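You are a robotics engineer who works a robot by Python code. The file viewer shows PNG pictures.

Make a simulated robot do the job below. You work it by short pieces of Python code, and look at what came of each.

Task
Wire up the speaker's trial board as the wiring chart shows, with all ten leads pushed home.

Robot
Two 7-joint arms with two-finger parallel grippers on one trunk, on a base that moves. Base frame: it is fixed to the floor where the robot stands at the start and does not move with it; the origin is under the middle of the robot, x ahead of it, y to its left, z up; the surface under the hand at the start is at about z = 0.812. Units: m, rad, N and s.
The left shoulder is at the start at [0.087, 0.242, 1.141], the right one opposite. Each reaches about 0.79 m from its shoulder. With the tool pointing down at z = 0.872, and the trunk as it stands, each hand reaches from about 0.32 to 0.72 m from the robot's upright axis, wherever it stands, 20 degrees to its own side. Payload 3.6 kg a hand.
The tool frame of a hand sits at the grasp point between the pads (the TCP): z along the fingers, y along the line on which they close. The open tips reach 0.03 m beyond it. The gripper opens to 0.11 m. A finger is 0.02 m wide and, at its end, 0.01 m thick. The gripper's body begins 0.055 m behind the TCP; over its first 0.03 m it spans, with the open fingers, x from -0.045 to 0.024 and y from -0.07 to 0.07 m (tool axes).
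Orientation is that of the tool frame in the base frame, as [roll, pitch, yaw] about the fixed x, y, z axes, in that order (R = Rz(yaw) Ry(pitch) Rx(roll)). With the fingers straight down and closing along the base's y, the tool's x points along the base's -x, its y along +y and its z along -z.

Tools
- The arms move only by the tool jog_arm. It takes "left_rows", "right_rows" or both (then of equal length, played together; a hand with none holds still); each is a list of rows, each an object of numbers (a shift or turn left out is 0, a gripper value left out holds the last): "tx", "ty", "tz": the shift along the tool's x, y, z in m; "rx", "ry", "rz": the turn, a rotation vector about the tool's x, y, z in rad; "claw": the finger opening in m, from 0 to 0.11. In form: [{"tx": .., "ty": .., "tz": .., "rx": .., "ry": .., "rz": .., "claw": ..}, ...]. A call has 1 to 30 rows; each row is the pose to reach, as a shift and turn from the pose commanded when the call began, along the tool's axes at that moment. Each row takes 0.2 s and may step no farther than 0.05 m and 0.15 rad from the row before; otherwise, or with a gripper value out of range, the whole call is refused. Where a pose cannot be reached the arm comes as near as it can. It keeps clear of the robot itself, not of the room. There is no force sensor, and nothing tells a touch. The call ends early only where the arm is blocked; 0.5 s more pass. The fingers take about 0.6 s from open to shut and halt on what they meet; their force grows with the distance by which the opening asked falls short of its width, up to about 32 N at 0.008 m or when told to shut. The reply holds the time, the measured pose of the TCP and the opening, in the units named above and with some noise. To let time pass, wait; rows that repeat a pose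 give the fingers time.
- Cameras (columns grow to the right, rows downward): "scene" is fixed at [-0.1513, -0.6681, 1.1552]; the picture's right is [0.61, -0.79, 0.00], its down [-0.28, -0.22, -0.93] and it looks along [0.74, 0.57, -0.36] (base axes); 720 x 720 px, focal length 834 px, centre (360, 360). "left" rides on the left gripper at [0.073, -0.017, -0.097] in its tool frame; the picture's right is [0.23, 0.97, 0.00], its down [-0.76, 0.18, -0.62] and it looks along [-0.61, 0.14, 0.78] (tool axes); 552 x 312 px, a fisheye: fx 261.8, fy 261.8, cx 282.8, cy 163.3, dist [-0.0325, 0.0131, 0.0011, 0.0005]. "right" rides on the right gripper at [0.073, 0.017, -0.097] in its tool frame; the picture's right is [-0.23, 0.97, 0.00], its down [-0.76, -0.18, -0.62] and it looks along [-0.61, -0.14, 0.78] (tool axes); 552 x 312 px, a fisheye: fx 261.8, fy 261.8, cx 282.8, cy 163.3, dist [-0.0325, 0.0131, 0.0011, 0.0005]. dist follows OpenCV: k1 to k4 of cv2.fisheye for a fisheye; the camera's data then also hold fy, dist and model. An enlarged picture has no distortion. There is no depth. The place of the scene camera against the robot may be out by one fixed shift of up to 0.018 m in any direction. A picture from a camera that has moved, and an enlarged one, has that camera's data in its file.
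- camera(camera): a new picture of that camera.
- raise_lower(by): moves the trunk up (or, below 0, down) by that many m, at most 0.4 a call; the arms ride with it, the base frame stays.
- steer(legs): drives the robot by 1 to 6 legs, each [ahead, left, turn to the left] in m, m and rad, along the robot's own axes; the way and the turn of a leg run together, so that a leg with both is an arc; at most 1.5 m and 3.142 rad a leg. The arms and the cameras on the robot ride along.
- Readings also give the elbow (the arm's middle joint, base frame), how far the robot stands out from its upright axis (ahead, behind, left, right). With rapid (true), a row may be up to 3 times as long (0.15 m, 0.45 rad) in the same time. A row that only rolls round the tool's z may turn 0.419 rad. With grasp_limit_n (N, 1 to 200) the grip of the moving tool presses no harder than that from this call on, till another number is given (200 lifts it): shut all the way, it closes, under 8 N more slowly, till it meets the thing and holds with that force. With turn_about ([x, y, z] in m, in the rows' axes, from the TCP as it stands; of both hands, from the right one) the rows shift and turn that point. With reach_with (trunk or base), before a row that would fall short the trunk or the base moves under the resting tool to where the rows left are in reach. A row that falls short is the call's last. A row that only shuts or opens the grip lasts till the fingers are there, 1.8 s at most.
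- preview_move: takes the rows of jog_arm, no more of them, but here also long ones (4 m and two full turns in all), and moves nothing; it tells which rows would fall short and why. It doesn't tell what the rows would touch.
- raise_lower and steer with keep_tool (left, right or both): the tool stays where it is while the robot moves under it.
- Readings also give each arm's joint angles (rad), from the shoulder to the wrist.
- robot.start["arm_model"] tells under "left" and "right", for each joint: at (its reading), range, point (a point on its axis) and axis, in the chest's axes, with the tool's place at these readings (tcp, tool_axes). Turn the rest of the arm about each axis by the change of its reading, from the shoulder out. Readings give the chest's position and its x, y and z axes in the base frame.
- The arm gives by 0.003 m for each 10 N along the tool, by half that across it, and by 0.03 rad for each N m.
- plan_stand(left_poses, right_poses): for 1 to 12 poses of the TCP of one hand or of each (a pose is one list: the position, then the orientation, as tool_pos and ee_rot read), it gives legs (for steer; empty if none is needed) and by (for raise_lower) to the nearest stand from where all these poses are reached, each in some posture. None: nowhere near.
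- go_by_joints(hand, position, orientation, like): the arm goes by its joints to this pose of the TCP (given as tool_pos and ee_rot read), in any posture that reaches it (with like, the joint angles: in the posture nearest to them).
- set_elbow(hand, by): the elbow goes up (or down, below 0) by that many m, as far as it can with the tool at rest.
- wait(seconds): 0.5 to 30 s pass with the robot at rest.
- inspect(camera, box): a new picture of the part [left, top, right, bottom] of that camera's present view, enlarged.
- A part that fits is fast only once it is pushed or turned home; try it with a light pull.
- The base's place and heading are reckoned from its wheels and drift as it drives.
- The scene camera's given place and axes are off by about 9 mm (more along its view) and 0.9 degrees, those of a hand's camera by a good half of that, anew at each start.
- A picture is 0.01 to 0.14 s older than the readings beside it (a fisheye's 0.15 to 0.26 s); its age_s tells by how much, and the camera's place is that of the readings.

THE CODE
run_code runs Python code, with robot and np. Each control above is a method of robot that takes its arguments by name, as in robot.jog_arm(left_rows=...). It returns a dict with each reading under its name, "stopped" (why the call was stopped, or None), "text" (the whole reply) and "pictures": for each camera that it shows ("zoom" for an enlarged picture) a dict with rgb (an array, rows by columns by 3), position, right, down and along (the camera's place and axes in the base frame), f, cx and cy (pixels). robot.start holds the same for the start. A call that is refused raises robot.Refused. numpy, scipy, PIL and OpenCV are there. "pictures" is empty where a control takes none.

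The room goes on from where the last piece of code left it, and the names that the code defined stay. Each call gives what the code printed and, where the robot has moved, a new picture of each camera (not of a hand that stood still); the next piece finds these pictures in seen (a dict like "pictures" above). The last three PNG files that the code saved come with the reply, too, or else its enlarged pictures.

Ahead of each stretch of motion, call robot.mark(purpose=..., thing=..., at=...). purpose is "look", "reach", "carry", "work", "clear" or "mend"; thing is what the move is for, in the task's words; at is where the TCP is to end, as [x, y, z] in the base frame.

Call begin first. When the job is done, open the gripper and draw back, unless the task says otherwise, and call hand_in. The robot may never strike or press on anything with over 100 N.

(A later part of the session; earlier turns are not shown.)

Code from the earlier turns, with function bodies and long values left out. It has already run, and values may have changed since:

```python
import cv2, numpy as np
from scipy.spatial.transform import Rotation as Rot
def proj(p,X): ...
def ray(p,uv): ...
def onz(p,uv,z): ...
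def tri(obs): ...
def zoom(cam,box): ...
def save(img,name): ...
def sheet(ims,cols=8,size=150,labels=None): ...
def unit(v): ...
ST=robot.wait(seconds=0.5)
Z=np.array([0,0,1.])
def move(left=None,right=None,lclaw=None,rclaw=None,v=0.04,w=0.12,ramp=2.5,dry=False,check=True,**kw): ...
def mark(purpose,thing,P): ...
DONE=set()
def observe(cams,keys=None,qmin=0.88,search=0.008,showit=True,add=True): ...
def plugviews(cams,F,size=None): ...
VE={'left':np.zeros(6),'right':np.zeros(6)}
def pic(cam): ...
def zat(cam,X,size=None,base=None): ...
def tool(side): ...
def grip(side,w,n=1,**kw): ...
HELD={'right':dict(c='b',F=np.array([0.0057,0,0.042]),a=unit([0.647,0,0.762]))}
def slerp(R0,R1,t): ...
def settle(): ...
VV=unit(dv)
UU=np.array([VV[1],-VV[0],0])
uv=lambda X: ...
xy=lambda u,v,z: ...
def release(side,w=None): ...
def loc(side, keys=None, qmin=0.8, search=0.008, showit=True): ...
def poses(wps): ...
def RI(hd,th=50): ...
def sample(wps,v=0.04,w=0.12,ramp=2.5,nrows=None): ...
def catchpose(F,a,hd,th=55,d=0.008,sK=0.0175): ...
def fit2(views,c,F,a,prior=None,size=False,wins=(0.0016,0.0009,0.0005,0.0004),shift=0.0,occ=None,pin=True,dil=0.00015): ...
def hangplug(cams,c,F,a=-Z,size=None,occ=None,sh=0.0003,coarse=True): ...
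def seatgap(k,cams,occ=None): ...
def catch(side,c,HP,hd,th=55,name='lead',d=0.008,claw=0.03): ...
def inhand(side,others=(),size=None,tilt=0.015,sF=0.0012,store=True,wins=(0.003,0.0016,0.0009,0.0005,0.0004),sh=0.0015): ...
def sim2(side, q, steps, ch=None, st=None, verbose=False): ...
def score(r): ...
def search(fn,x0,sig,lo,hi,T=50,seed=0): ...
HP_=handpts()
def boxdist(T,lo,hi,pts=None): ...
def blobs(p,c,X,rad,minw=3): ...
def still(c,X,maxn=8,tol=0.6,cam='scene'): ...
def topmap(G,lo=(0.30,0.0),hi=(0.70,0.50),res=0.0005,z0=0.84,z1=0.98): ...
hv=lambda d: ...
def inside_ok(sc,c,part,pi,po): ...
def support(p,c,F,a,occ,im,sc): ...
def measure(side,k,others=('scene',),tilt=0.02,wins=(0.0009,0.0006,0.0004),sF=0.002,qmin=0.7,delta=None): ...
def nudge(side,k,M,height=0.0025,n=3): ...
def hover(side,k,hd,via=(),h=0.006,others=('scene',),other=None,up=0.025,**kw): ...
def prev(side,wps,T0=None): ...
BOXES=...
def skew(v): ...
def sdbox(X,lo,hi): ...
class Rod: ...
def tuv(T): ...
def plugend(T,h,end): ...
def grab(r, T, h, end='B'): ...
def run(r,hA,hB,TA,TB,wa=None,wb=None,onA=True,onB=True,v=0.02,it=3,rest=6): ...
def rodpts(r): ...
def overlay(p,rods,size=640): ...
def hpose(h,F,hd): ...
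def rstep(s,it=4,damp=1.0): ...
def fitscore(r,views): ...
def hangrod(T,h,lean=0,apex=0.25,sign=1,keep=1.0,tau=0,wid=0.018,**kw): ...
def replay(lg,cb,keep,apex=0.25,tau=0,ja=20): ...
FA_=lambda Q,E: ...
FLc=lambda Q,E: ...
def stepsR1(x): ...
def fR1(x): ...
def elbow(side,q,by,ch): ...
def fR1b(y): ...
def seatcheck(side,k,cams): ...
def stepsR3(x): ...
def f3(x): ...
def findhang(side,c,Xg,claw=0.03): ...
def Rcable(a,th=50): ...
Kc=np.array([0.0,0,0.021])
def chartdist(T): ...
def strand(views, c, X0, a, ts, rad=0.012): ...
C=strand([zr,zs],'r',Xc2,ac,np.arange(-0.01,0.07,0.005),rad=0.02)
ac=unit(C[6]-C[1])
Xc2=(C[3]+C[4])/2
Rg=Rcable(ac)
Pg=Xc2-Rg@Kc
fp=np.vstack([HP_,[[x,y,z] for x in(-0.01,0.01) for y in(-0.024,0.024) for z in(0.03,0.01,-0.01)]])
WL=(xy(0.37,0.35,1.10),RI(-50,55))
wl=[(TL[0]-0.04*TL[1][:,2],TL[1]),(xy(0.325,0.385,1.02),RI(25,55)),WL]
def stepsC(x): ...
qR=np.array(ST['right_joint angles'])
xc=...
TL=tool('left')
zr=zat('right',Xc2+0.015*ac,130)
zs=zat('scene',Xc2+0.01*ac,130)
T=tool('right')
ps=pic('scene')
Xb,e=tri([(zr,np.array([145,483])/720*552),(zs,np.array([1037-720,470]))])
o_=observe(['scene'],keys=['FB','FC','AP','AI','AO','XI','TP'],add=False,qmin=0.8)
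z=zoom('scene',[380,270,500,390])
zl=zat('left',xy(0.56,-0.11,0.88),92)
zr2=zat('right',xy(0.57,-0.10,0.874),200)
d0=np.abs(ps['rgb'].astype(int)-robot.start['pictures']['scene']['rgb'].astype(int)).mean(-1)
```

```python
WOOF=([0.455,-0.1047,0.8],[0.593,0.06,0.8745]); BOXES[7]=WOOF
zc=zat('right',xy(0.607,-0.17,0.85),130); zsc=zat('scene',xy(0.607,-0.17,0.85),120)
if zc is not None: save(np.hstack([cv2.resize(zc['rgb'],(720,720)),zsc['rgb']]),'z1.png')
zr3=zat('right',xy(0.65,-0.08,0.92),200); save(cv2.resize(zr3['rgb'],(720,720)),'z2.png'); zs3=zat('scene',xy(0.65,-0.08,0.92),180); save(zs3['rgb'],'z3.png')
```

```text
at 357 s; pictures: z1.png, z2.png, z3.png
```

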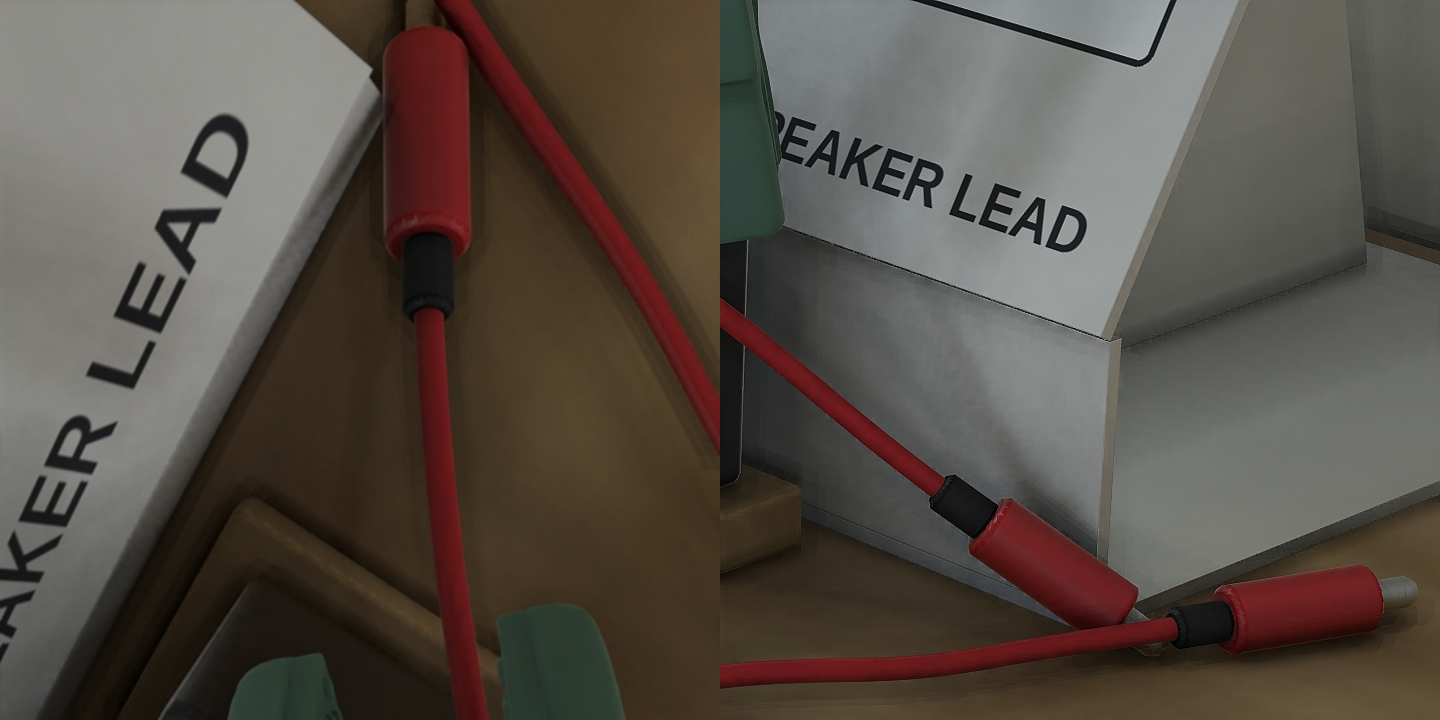

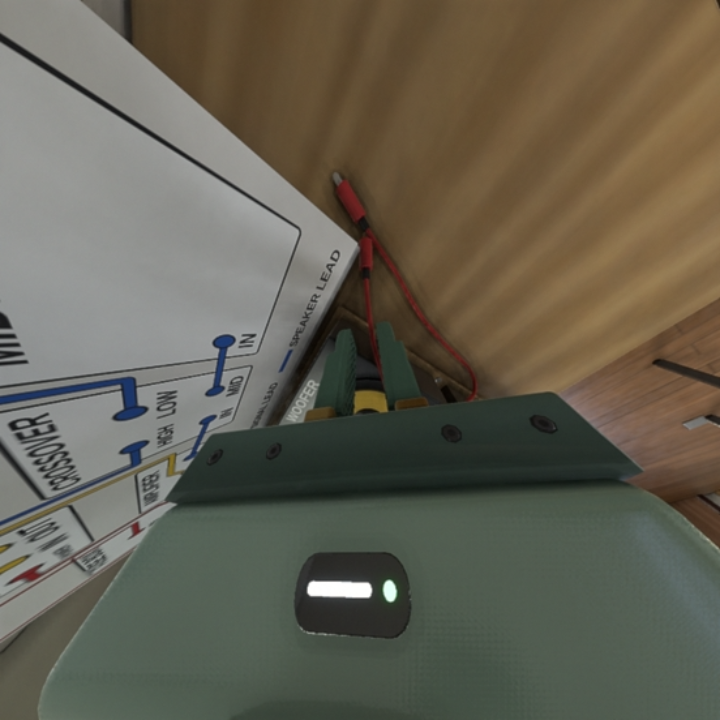

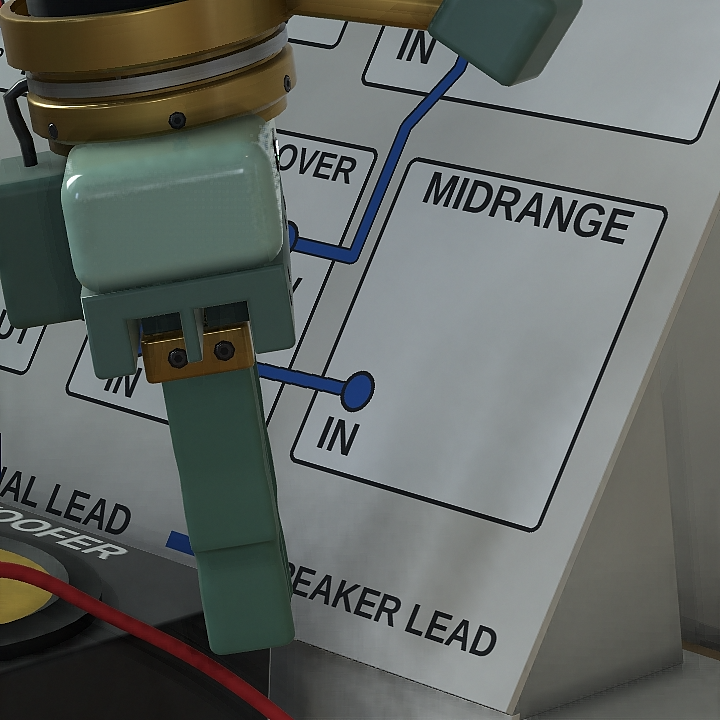

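```python
A1,e=tri([(zc,np.array([372,70])/720*552),(zsc,np.array([1103-720,336]))]); print('chart corner',uv(A1),e)
A2,e=tri([(zr3,np.array([224,343])/720*552),(zs3,np.array([358,391]))]); print('chart IN dot',uv(A2),e)
fp=np.vstack([HP_,[[x,y,z] for x in(-0.01,0,0.01) for y in(-0.0175,0.0175) for z in(0.03,0.02,0.01)],[[x,y,z] for x in(-0.011,0,0.011) for y in(-0.023,0.023) for z in(0.008,0,-0.01,-0.03)]])
def cablegrasp(Xc,a,roll):
    R=Rot.from_rotvec(unit(a)*np.deg2rad(roll)).as_matrix()@Rcable(a); return Xc-R@np.array([0,0,0.022]),R
T=tool('right')
for j in(5,6):
    for roll in(0,10,18,-10):
        G2=cablegrasp(C[j],unit(C[j+2]-C[j-2]),roll); print(j,roll,np.round(uv(G2[1][:,2]),2),'chart %.4f woofer %.4f'%(chartdist(G2),boxdist(G2,*WOOF,pts=fp)))
```

```text
chart corner [ 0.6072 -0.173   0.8555] [0.0005 0.0005]
chart IN dot [ 0.6413 -0.0862  0.9152] [0.0006 0.0006]
5 0 [ 0.13 -0.13 -0.98] chart 0.0112 woofer 0.0024
5 10 [ 0.21 -0.06 -0.98] chart 0.0101 woofer 0.0051
5 18 [ 0.29 -0.01 -0.96] chart 0.0096 woofer 0.0075
5 -10 [ 0.05 -0.22 -0.98] chart 0.0095 woofer 0.0001
6 0 [ 0.12 -0.13 -0.98] chart 0.0084 woofer 0.0043
6 10 [ 0.21 -0.06 -0.98] chart 0.0074 woofer 0.0081
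6 18 [ 0.28 -0.01 -0.96] chart 0.0069 woofer 0.0105
6 -10 [ 0.05 -0.21 -0.98] chart 0.0047 woofer 0.0009
at 357 s; pictures: none, as the robot has not moved
```

```python
Xc2=(C[5]+C[6])/2; ac=unit(C[8]-C[3]); Pg,Rg=cablegrasp(Xc2,ac,18)
wr=[(T[0]+[0,0,0.004]-0.004*VV,slerp(T[1],Rg,0.2)),(Pg-0.028*Rg[:,2]-0.004*VV,Rg),(Pg-0.015*Rg[:,2],Rg),(Pg,Rg)]
PP,RR=sample([T]+wr,nrows=24,ramp=0.5); print(np.round([boxdist(x,*WOOF,pts=fp)*1000 for x in zip(PP,RR)],1),min(chartdist(x) for x in zip(PP,RR)))
ftip=[(np.round((R_.T@(Xc2-P_))*1000,1)).tolist() for P_,R_ in list(zip(PP,RR))[::3]]; print(ftip)
```

```text
[ 0.3  1.7  3.1  4.1  4.8  5.3  5.8  6.4  7.2  8.   8.9  9.8 10.7 11.7 12.6 13.6 14.5 15.5 15.8 14.4 10.9  9.   9.   9. ] 0.008255496072022694
[[6.1, 5.4, 59.5], [3.7, 4.7, 61.3], [2.4, 3.5, 59.6], [1.2, 2.2, 57.0], [-0.1, 0.8, 54.6], [-1.6, -0.6, 52.3], [-2.7, -1.6, 48.1], [-0.0, -0.0, 31.7]]
at 357 s; pictures: none, as the robot has not moved
```

```python
mark('mend','cable of the third red power lead, clear of the woofer',Pg)
r=move(right=wr,rclaw=0.015,v=0.008,w=0.05,ramp=2)
zr=zat('right',Xc2+0.008*ac,130); zs=zat('scene',Xc2,130)
save(np.hstack([cv2.resize(zr['rgb'],(720,720)),zs['rgb']]),'z1.png')
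```

```text
right P [ 0.5258 -0.2482  0.8695] z [ 0.272  -0.0793 -0.959 ] grip 0.0147 q [0.389, 0.904, -0.812, 1.459, 1.025, -1.21, -0.86] elb [0.2443, -0.3533, 1.1701]
   err mm [ 0.0686 -0.8262  0.3847] rot mrad [-9.1418  4.3685 -1.1581]
at 360 s; pictures: scene, right, z1.png
```

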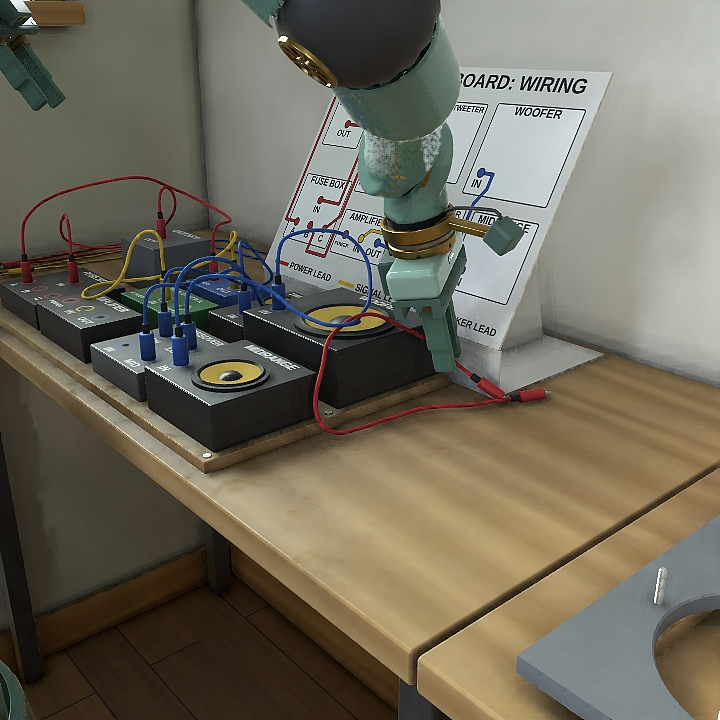

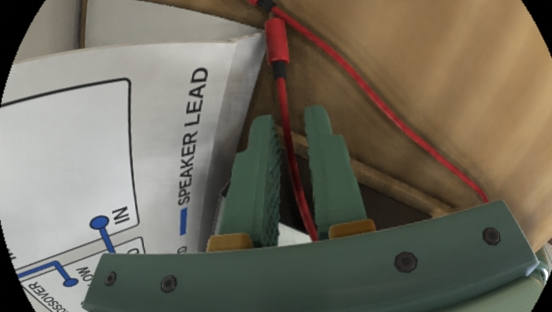

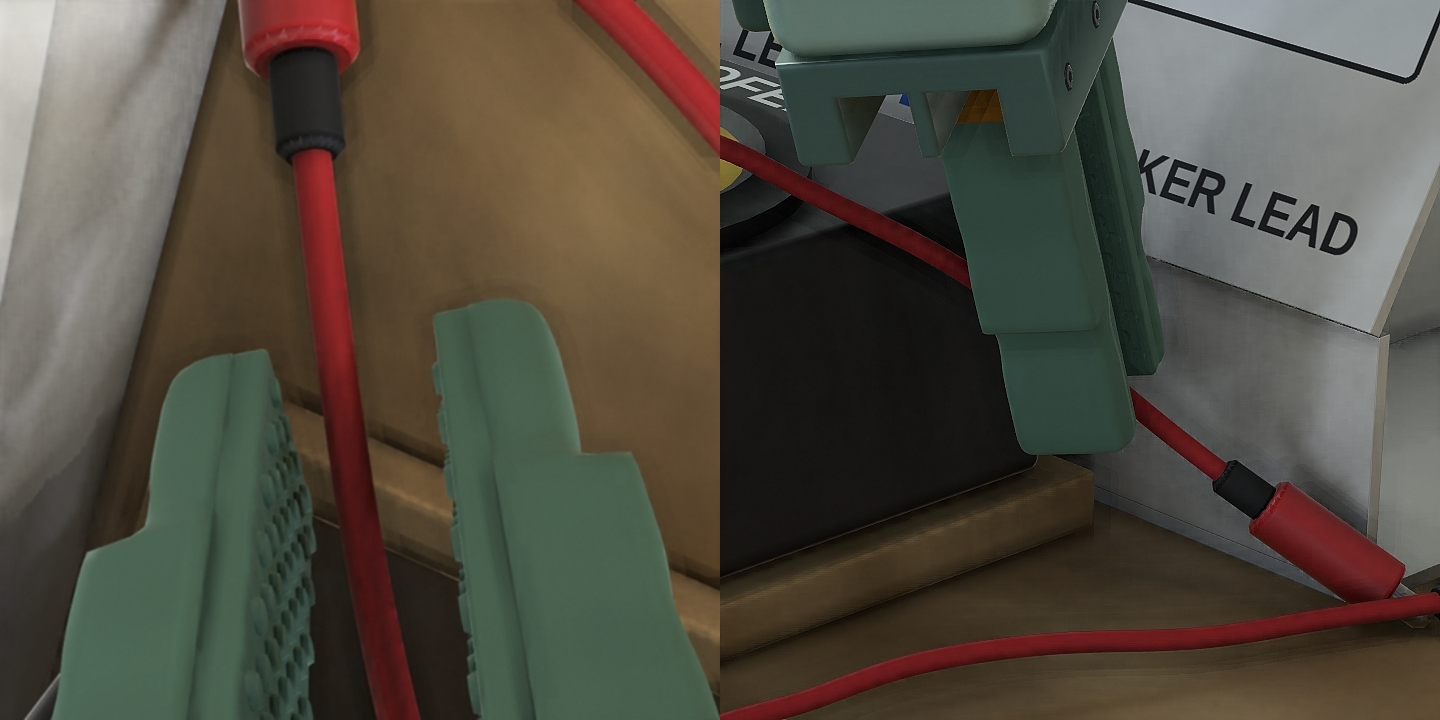

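```python
mark('reach','cable of the third red power lead',Pg); grip('right',0.0)
Pg,Rg=tool('right'); a_t=Rg.T@ac; a_t[1]=0; a_t=unit(a_t)
HELD['right']=dict(c='r',F=np.array([0,0,0.022])+a_t*0.073,a=a_t,name='third red power lead')
lift1=[(Pg+[0,0,0.04]-0.008*UU,slerp(Rg,RI(114),0.1)),(xy(0.535,-0.115,1.0),slerp(Rg,RI(114),0.6)),(xy(0.525,-0.08,1.14),RI(106))]
lift2=[(xy(0.52,-0.05,1.40),RI(80))]
r=sim2('right',ST['right_joint angles'],[('go',lift1),('go',lift2)],verbose=True)
PPs=poses([(Pg,Rg)]+lift1); print(min(chartdist(T) for T in PPs),min(boxdist(T,*WOOF,pts=fp) for T in PPs))
if r['err']<0.002 and 0.001<ST['right_grip_width']<0.005:
    mark('carry','third red power lead',lift2[-1][0]); r=move(right=lift1,v=0.025,w=0.1); settle()
    z=zoom('scene',[280,150,560,430]); save(z['rgb'],'z1.png')
```

```text
right grip 0.0028
  go     err 0.0000 mg 0.43 cl 9.000 q2 1.27 [ 0.61  1.27 -0.6   1.72  2.43 -1.58 -0.73] tcp [ 0.525 -0.08   1.14 ] elb [ 0.32 -0.37  1.28]
  go     err 0.0000 mg 0.28 cl 9.000 q2 1.35 [ 1.38  1.21 -0.63  1.84  2.58 -1.98  0.39] tcp [ 0.52 -0.05  1.4 ] elb [ 0.37 -0.34  1.35]
0.00863273718134927 0.012135777264814518
right P [ 0.4975 -0.183   1.1395] z [-0.0481  0.6393 -0.7675] grip 0.0032 q [0.607, 1.276, -0.602, 1.735, 2.426, -1.564, -0.744] elb [0.2466, -0.4144, 1.2857]
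   err mm [-0.1188  2.4312 -0.4928] rot mrad [-2.0773 -2.0066  3.5226]
at 365 s; pictures: scene, right, z1.png
```

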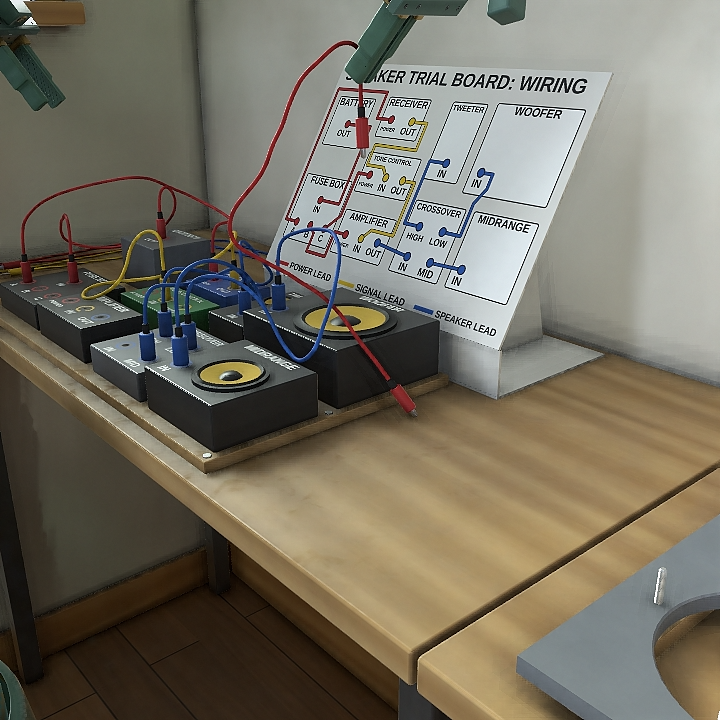

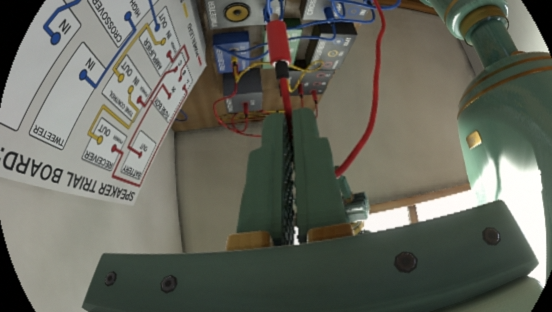

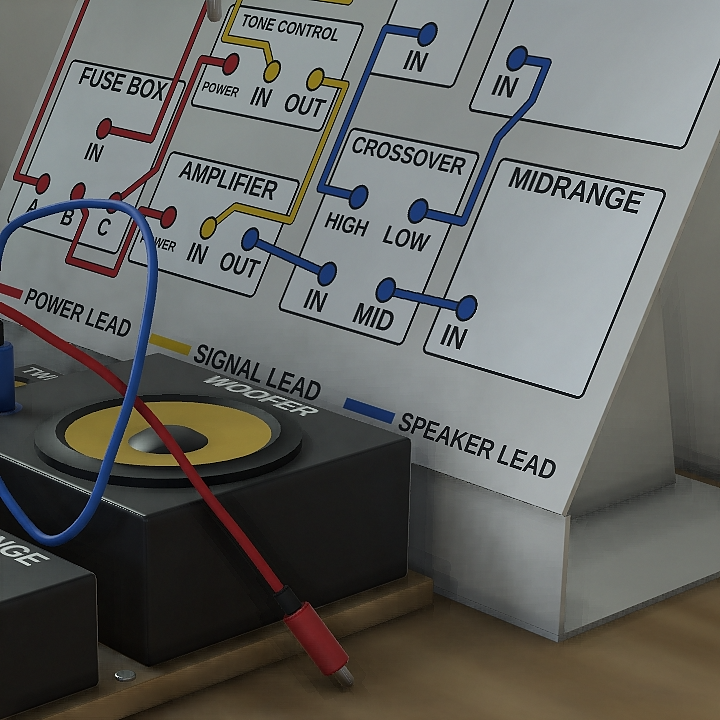

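```python
z=zoom('scene',[200,190,380,370]); zl=zat('left',xy(0.47,-0.02,0.93),110); save(np.hstack([z['rgb'],cv2.resize(zl['rgb'],(720,720))]),'z1.png')
```

```text
at 365 s; pictures: z1.png
```

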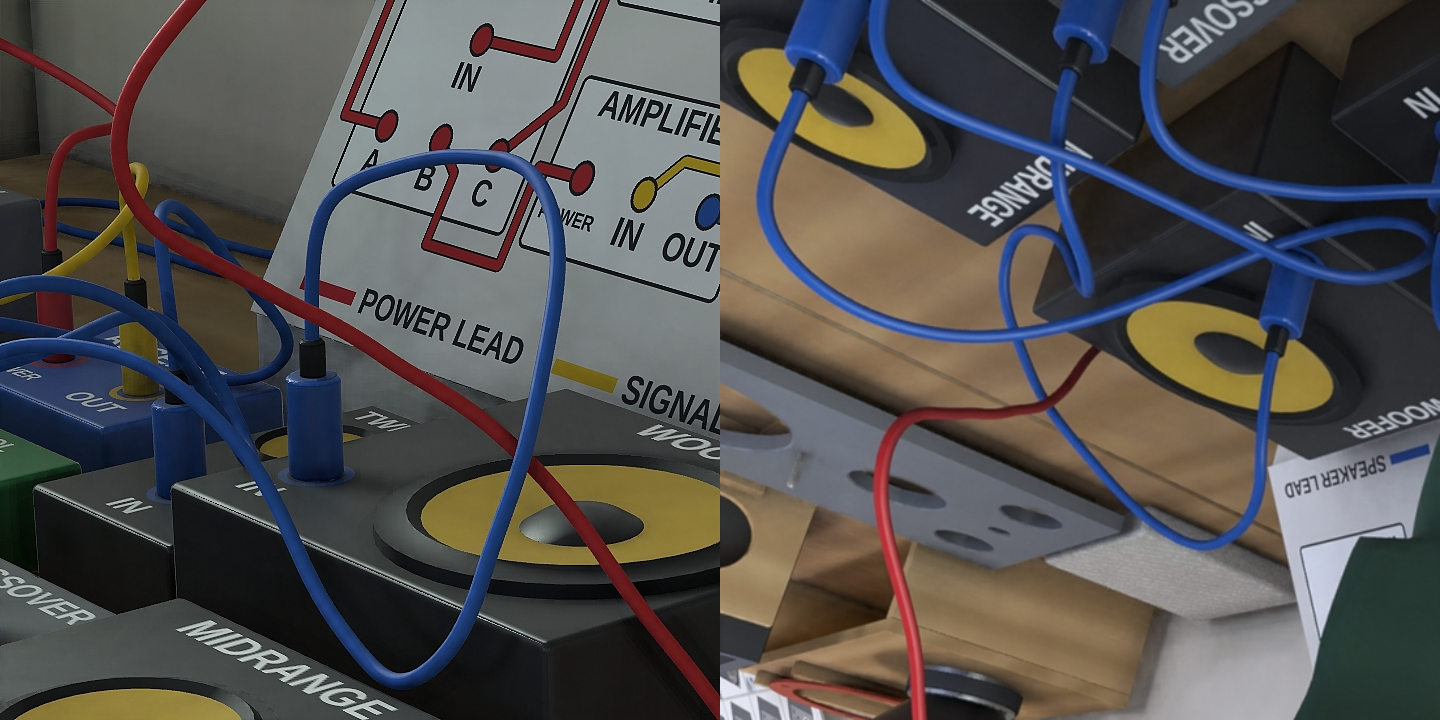

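```python
lift2=[(xy(0.51,-0.03,1.28),RI(92)),(xy(0.49,0.01,1.41),RI(88))]
r=sim2('right',ST['right_joint angles'],[('go',lift2),('go',[(xy(0.44,0.19,1.40),RI(100))])],verbose=True)
r=move(right=lift2[:1],v=0.016,w=0.1); settle()
z=zoom('scene',[200,150,440,390]); zl=zat('left',xy(0.47,-0.02,0.95),130); save(np.hstack([z['rgb'],cv2.resize(zl['rgb'],(720,720))]),'z1.png')
```

```text
go     err 0.0000 mg 0.27 cl 9.000 q2 1.31 [ 1.48  1.07 -0.72  1.88  2.59 -1.97  0.44] tcp [0.49 0.01 1.41] elb [ 0.39 -0.31  1.36]
  go     err 0.0000 mg 0.27 cl 9.000 q2 1.07 [ 1.55  0.56 -0.86  1.78  2.35 -1.89  0.52] tcp [0.44 0.19 1.4 ] elb [ 0.45 -0.15  1.36]
right P [ 0.4905 -0.1336  1.2798] z [ 0.1099  0.6382 -0.762 ] grip 0.0029 q [0.951, 1.286, -0.585, 1.96, 2.424, -1.639, -0.091] elb [0.2636, -0.4111, 1.3169]
   err mm [-2.66   -0.1258 -0.2078] rot mrad [ 6.1568 -1.4399  0.4715]
at 368 s; pictures: scene, right, z1.png
```

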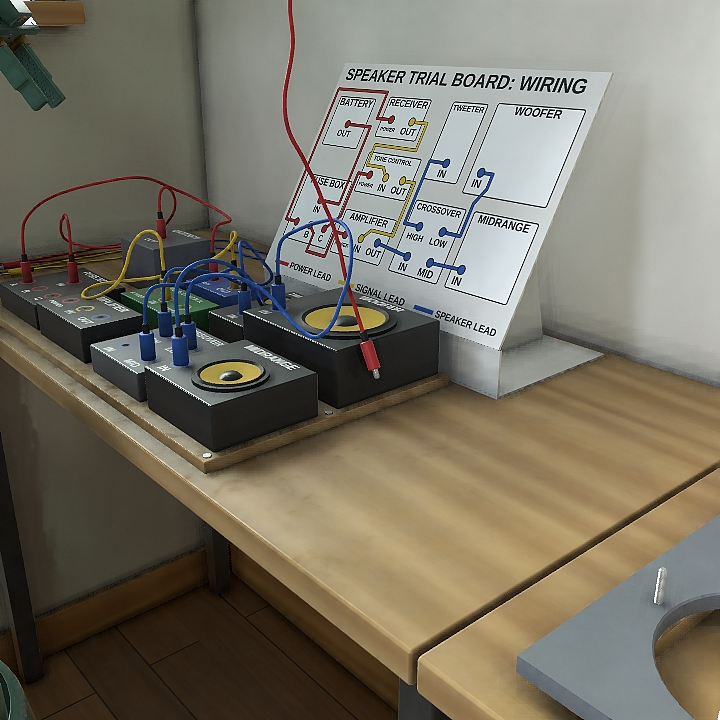

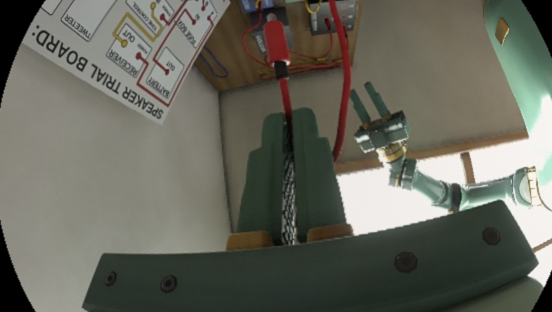

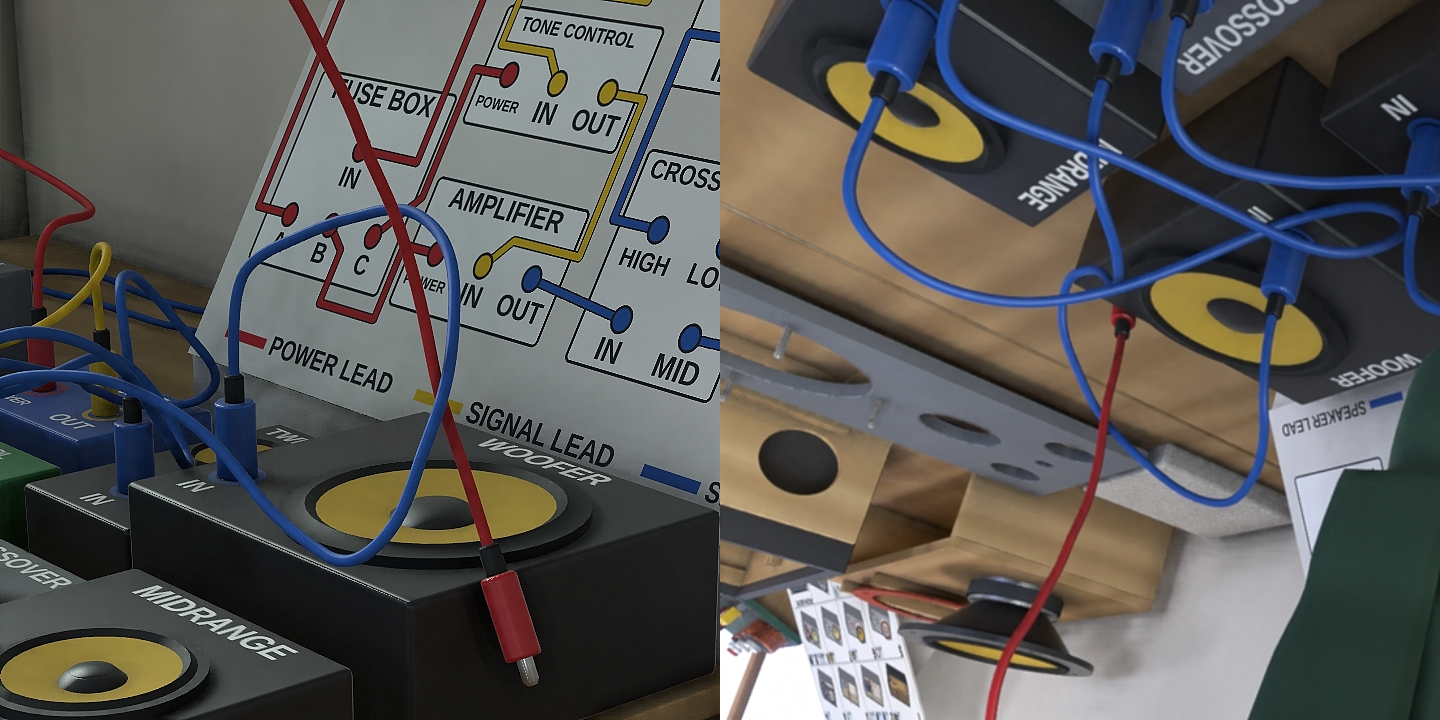

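```python
r=move(right=[(xy(0.495,-0.01,1.43),RI(88))],v=0.014,w=0.1); settle()
z=zoom('scene',[200,120,440,360]); zl=zat('left',xy(0.47,-0.02,0.97),130); save(np.hstack([z['rgb'],cv2.resize(zl['rgb'],(720,720))]),'z1.png')
```

```text
right P [ 0.4829 -0.1102  1.431 ] z [ 0.1537  0.6193 -0.7699] grip 0.0028 q [1.55, 1.093, -0.733, 1.815, 2.681, -2.058, 0.45] elb [0.3226, -0.3733, 1.3727]
   err mm [0.36   0.6013 0.9547] rot mrad [-6.3784 -0.5012 -0.434 ]
at 375 s; pictures: scene, right, z1.png
```

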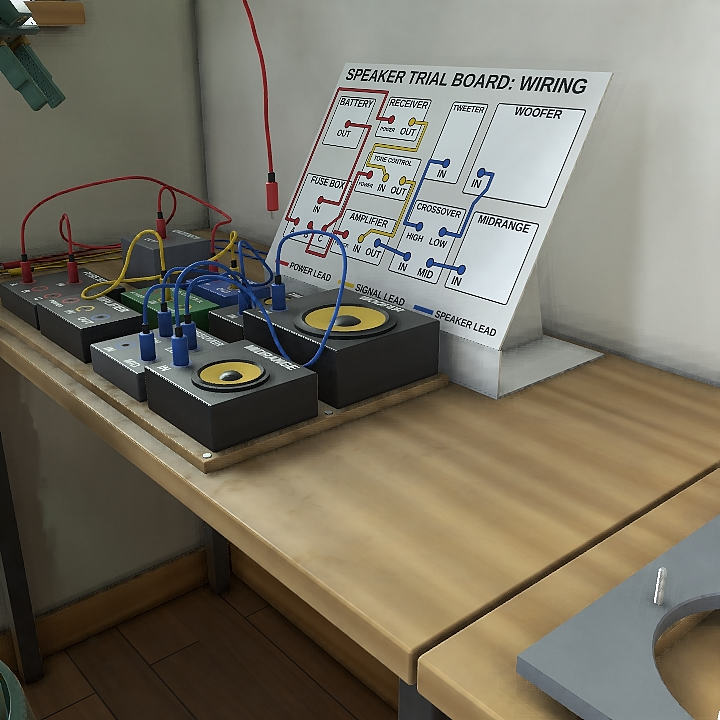

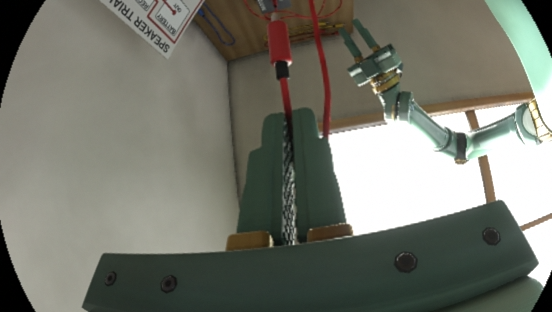

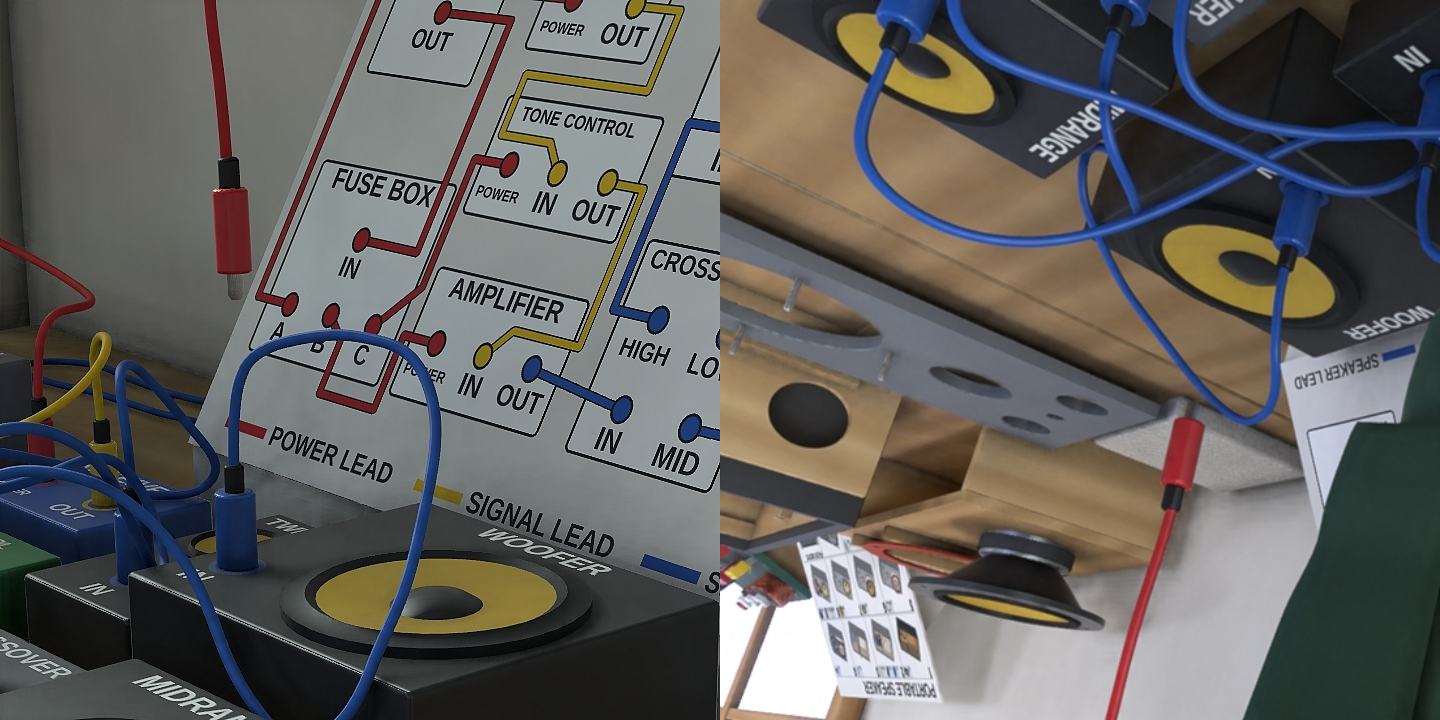

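```python
top=[(xy(0.48,0.04,1.46),RI(89)),(xy(0.46,0.19,1.46),RI(90))]
r=sim2('right',ST['right_joint angles'],[('go',top)],verbose=True)
r=move(right=top,v=0.025,w=0.1,ramp=(4,6))
Xg=xy(0.44,0.25,1.02); cur=still('r',Xg)
HP=findhang('left','r',Xg)
ims=seatgap('WO',['scene'])+seatgap('XL',['scene'])+seatgap('RP',['scene'])+seatgap('FA',['scene']); save(sheet(ims,4,400),'z1.png')
```

```text
go     err 0.0000 mg 0.18 cl 9.000 q2 1.09 [ 1.72  0.53 -0.89  1.64  2.37 -1.95  0.68] tcp [0.46 0.19 1.46] elb [ 0.44 -0.15  1.41]
right P [0.4904 0.0914 1.4591] z [ 0.1327  0.6274 -0.7673] grip 0.0031 q [1.714, 0.532, -0.887, 1.651, 2.361, -1.95, 0.679] elb [0.406, -0.2225, 1.4096]
   err mm [ 1.2634 -0.7555 -0.8837] rot mrad [-2.125  -0.3975 -1.9294]
t 384.6 [[156.6, 152.2], [148.3, 151.6], [146.5, 150.9], [146.1, 151.3], [145.9, 151.3], [145.9, 151.4]]
loc ['TO', 'XI'] [-0.1  0.6  0.6 -0.1  1.7  0.6] res [0.02 0.02]
guess [0.4807 0.308  1.0017] 0.803198843736598
[0.4811 0.312  1.001 ] [-0.104 -0.175 -0.979] ['111/0.04/0.45', '18/0.02/0.00'] [0. 0. 0. 0. 0. 0.]
arch direction 79.72114036500086 [ 0.0196  0.1082 -0.3682]
WO scene F - socket [ 0.09 -0.09 -0.05] ['86/0.05/-0.12']
XL scene F - socket [ 0.05 -0.04 -0.11] ['65/0.04/-0.06']
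RP scene F - socket [ 0.04 -0.03 -0.22] ['29/0.03/-0.12']
FA scene F - socket [ 0.04 -0.02 -0.13] ['69/0.04/-0.08']
at 385 s; pictures: scene, right, fit.png, z1.png
```

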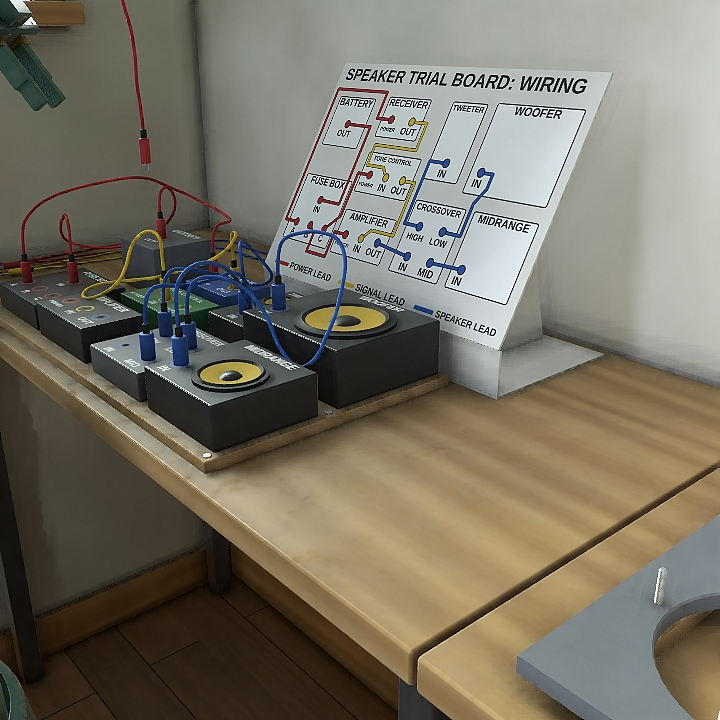

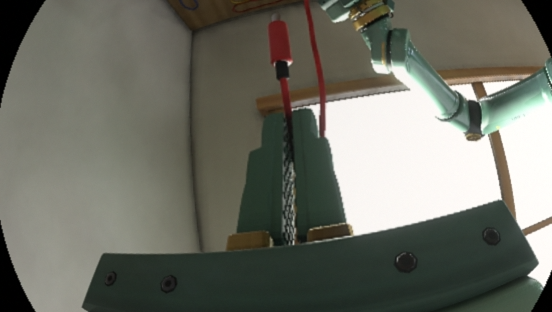

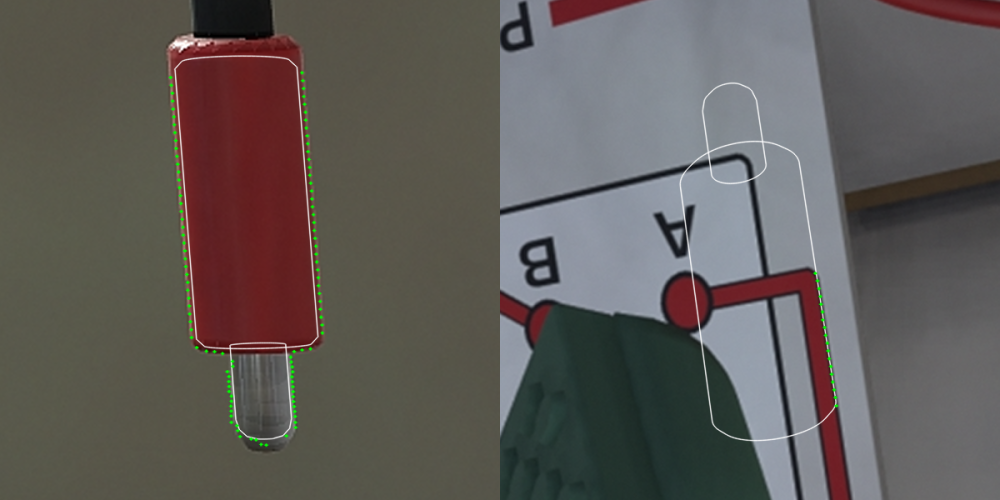

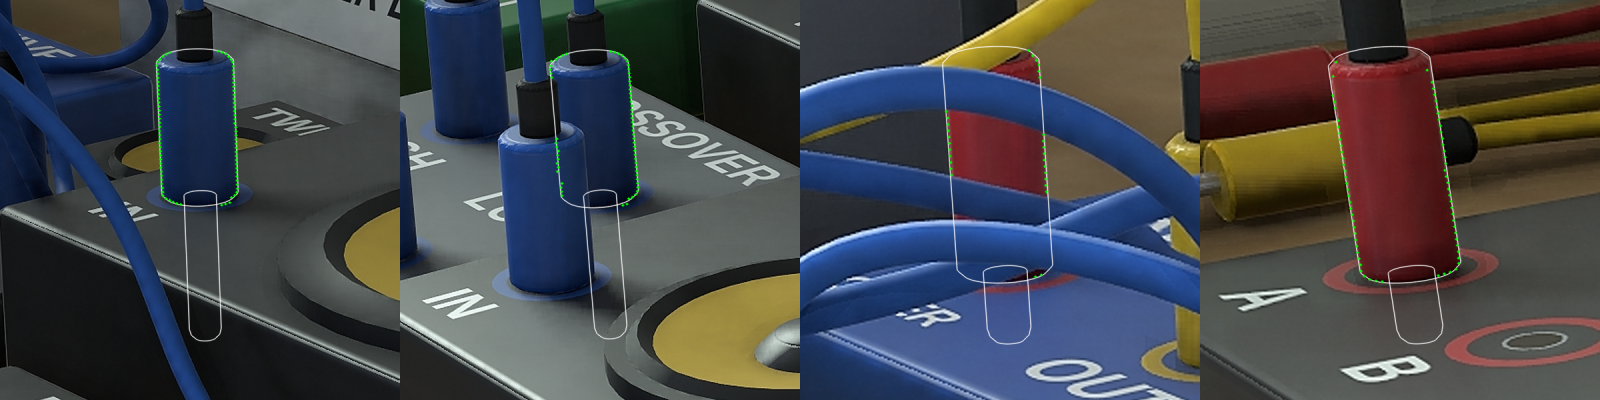

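```python
z=zat('left',xy(0.445,0.235,1.025),140); ps=pic('scene'); d=ray(ps,np.array([146.5,164.0])); im=z['rgb'].copy()
for t in np.arange(0.96,1.12,0.01):
    X=ps['position']+t*d; c=proj(z,X); cv2.circle(im,(int(c[0]),int(c[1])),2,(0,255,0),-1); cv2.putText(im,'%d'%round(t*100),(int(c[0]),int(c[1])-5),0,0.35,(0,255,0),1)
save(cv2.resize(im,(900,900)),'z1.png')
```

```text
at 385 s; pictures: z1.png
```

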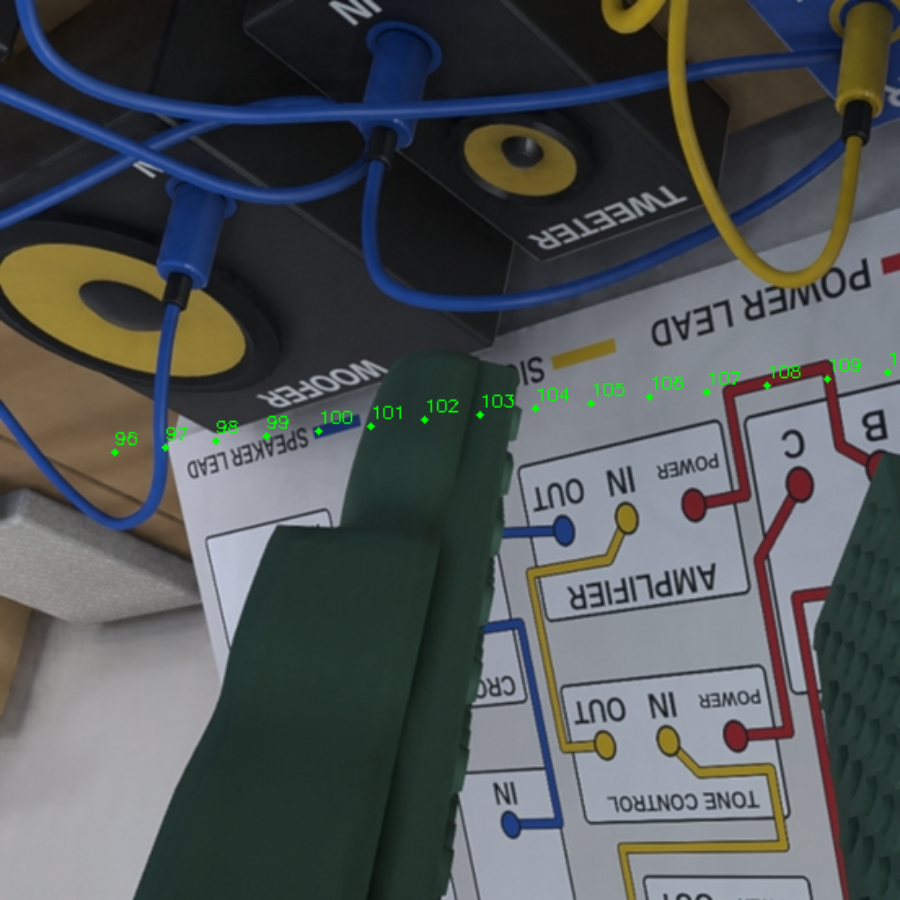

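```python
F0=ps['position']+1.022*d; o=fit2(plugviews(['scene'],F0+[0,0,0.005]),'r',F0,-Z,prior=lambda F,a:np.r_[(a+Z)/0.05,(F-F0)@d/0.006]); print(uv(o['F']),uv(o['a']),o['info'],(o['F']-F0)@d)
Pc,Rc,_,_=catchpose(o['F'],-Z,-50,55,0.007); mark('reach','hanging plug of the third red power lead',Pc); VE['left']*=0
r=move(left=[(Pc-0.05*hv(-50),Rc)],lclaw=0.036,v=0.03); settle(); loc('left',showit=False)
HP=hangplug(['scene','left'],'r',o['F'],size=110,occ=[(tool('left'),0.036)])
```

```text
[0.44   0.2283 1.0134] [-0.023  -0.0187 -0.9996] ['119/0.05/-0.07'] 0.002042702150344293
left P [0.4449 0.1937 1.0488] z [ 0.2715 -0.5065 -0.8184] grip 0.0355 q [1.471, 0.565, -1.916, 1.82, 1.477, -0.682, 0.244] elb [0.2387, 0.5278, 1.3151]
   err mm [-0.1924 -0.1313 -0.7459] rot mrad [-1.0457 -0.8987 -1.016 ]
loc ['TO'] [ 0.3 -0.1  0.2 -0.4 -0.8  0.3] res [0.]
[0.4399 0.2274 1.0134] [-0.034 -0.025 -0.999] ['119/0.03/-0.15', '106/0.03/-0.11'] [-0.1  0.  -0.3  0.   0.   0. ]
at 387 s; pictures: scene, left, fit.png
```

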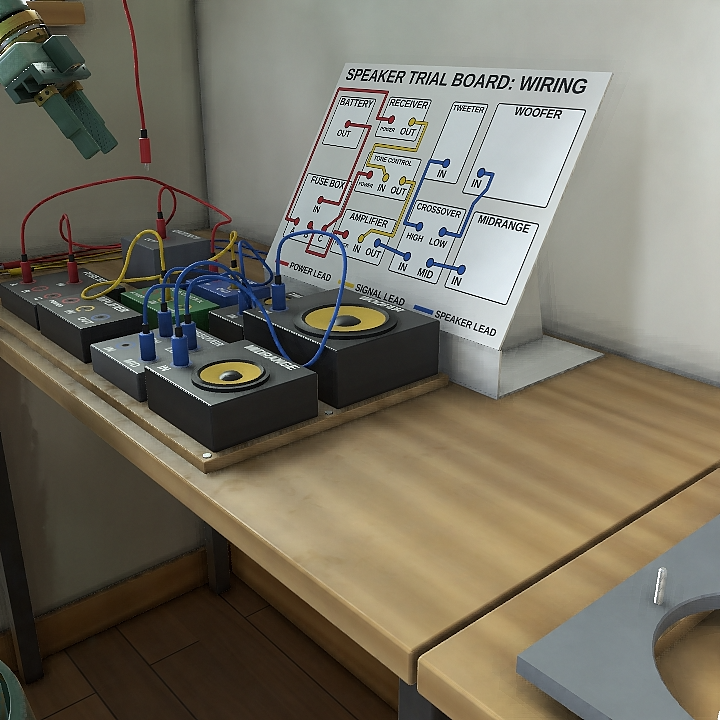

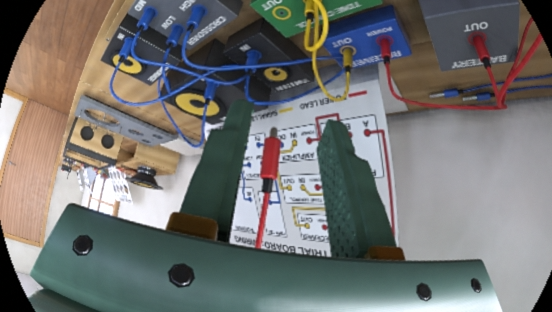

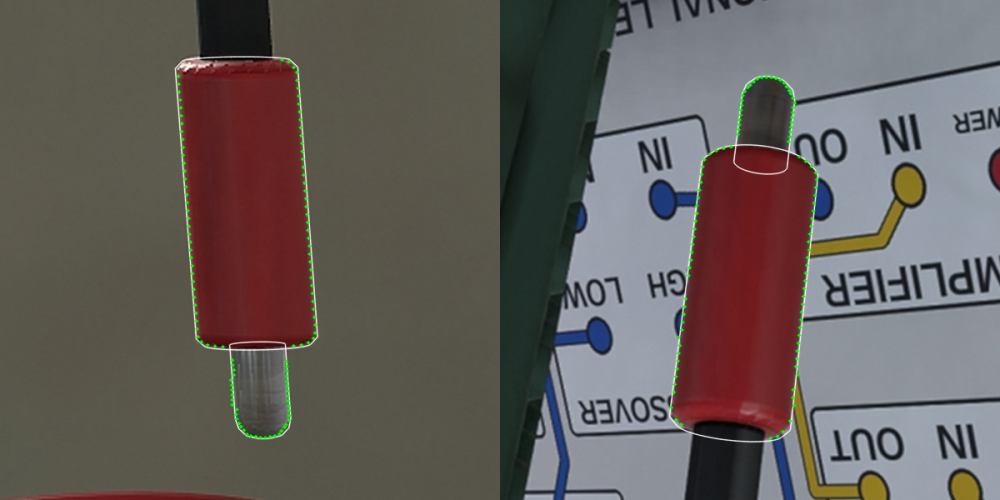

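```python
ok=catch('left','r',HP,-50,name='red lead, fuse C end',d=0.007,claw=0.03)
settle(); oh=inhand('left',['scene'],tilt=0.04,sF=0.003,sh=0.0005)
if ok and ST['left_grip_width']>0.009:
    VE['left']*=0; VE['right']*=0
    M=hover('left','FC',25,via=[(xy(0.36,0.32,1.02),RI(0,55))],others=('scene',),other=[(xy(0.50,0.26,1.25),RI(85)),(xy(0.52,0.29,1.13),RI(80))],v=0.035,up=0.04)
```

```text
left grip 0.0104
in tool [0.0043 0.0005 0.0407] [0.5656 0.0073 0.8246] was [0.0058 0.     0.04  ] [0.5736 0.     0.8192] ['38/0.07/-0.03', '77/0.04/-0.12'] [-0.3  0.2 -0.3]
  go     err 0.0000 mg 0.47 cl 0.071 q2 0.60 [ 0.92  0.47 -1.83  1.77  0.62 -1.51  2.21] tcp [0.332 0.328 0.897] elb [0.1  0.51 1.17]
  go     err 0.0000 mg 0.50 cl 9.000 q2 0.53 [ 1.    0.32 -0.95  1.51  1.4  -1.4   0.31] tcp [0.52 0.29 1.13] elb [ 0.4  -0.09  1.2 ]
left P [0.3925 0.2537 0.8968] z [ 0.5504  0.1285 -0.825 ] grip 0.0104 q [0.92, 0.471, -1.813, 1.778, 0.62, -1.52, 2.211] elb [0.1955, 0.4876, 1.1719]
   err mm [ 0.7812 -0.0969 -0.6166] rot mrad [-2.4662 -0.0318  2.0956]
right P [0.5681 0.1789 1.1301] z [ 0.238   0.5997 -0.764 ] grip 0.0029 q [1.009, 0.321, -0.949, 1.515, 1.405, -1.396, 0.314] elb [0.3788, -0.1607, 1.2024]
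   err mm [-0.089   1.1346  0.1121] rot mrad [ 3.0101 -1.0324  2.1094]
loc ['FB', 'FC', 'AP', 'AI', 'TO'] [-0.1 -0.6  0.9 -2.1 -1.2  0.5] res [0.01 0.01 0.02 0.03 0.01]
left ring q 0.91 off [-0.01  0.01  0.  ]
scene ring q 0.93 off [ 0.07 -0.03  0.  ]
along the ray: -0.6 mm [57, 59, 58, 58, 63, 80, 140, 209, 217, 197, 125, 89, 62, 44, 34, 31, 24, 22, 21, 22, 25]
tip - socket mm [ 0.06 -1.2   6.52] axis [-0.0127  0.0023 -0.9999] in tool [0.0046 0.0004 0.0408] [0.5755 0.0097 0.8177] was [0.0043 0.0005 0.0407] ['30/0.02/-0.05', '50/0.03/-0.11'] [ 0.01 -0.    0.02]
at 394 s; pictures: scene, right, left, fit.png, meas.png
```

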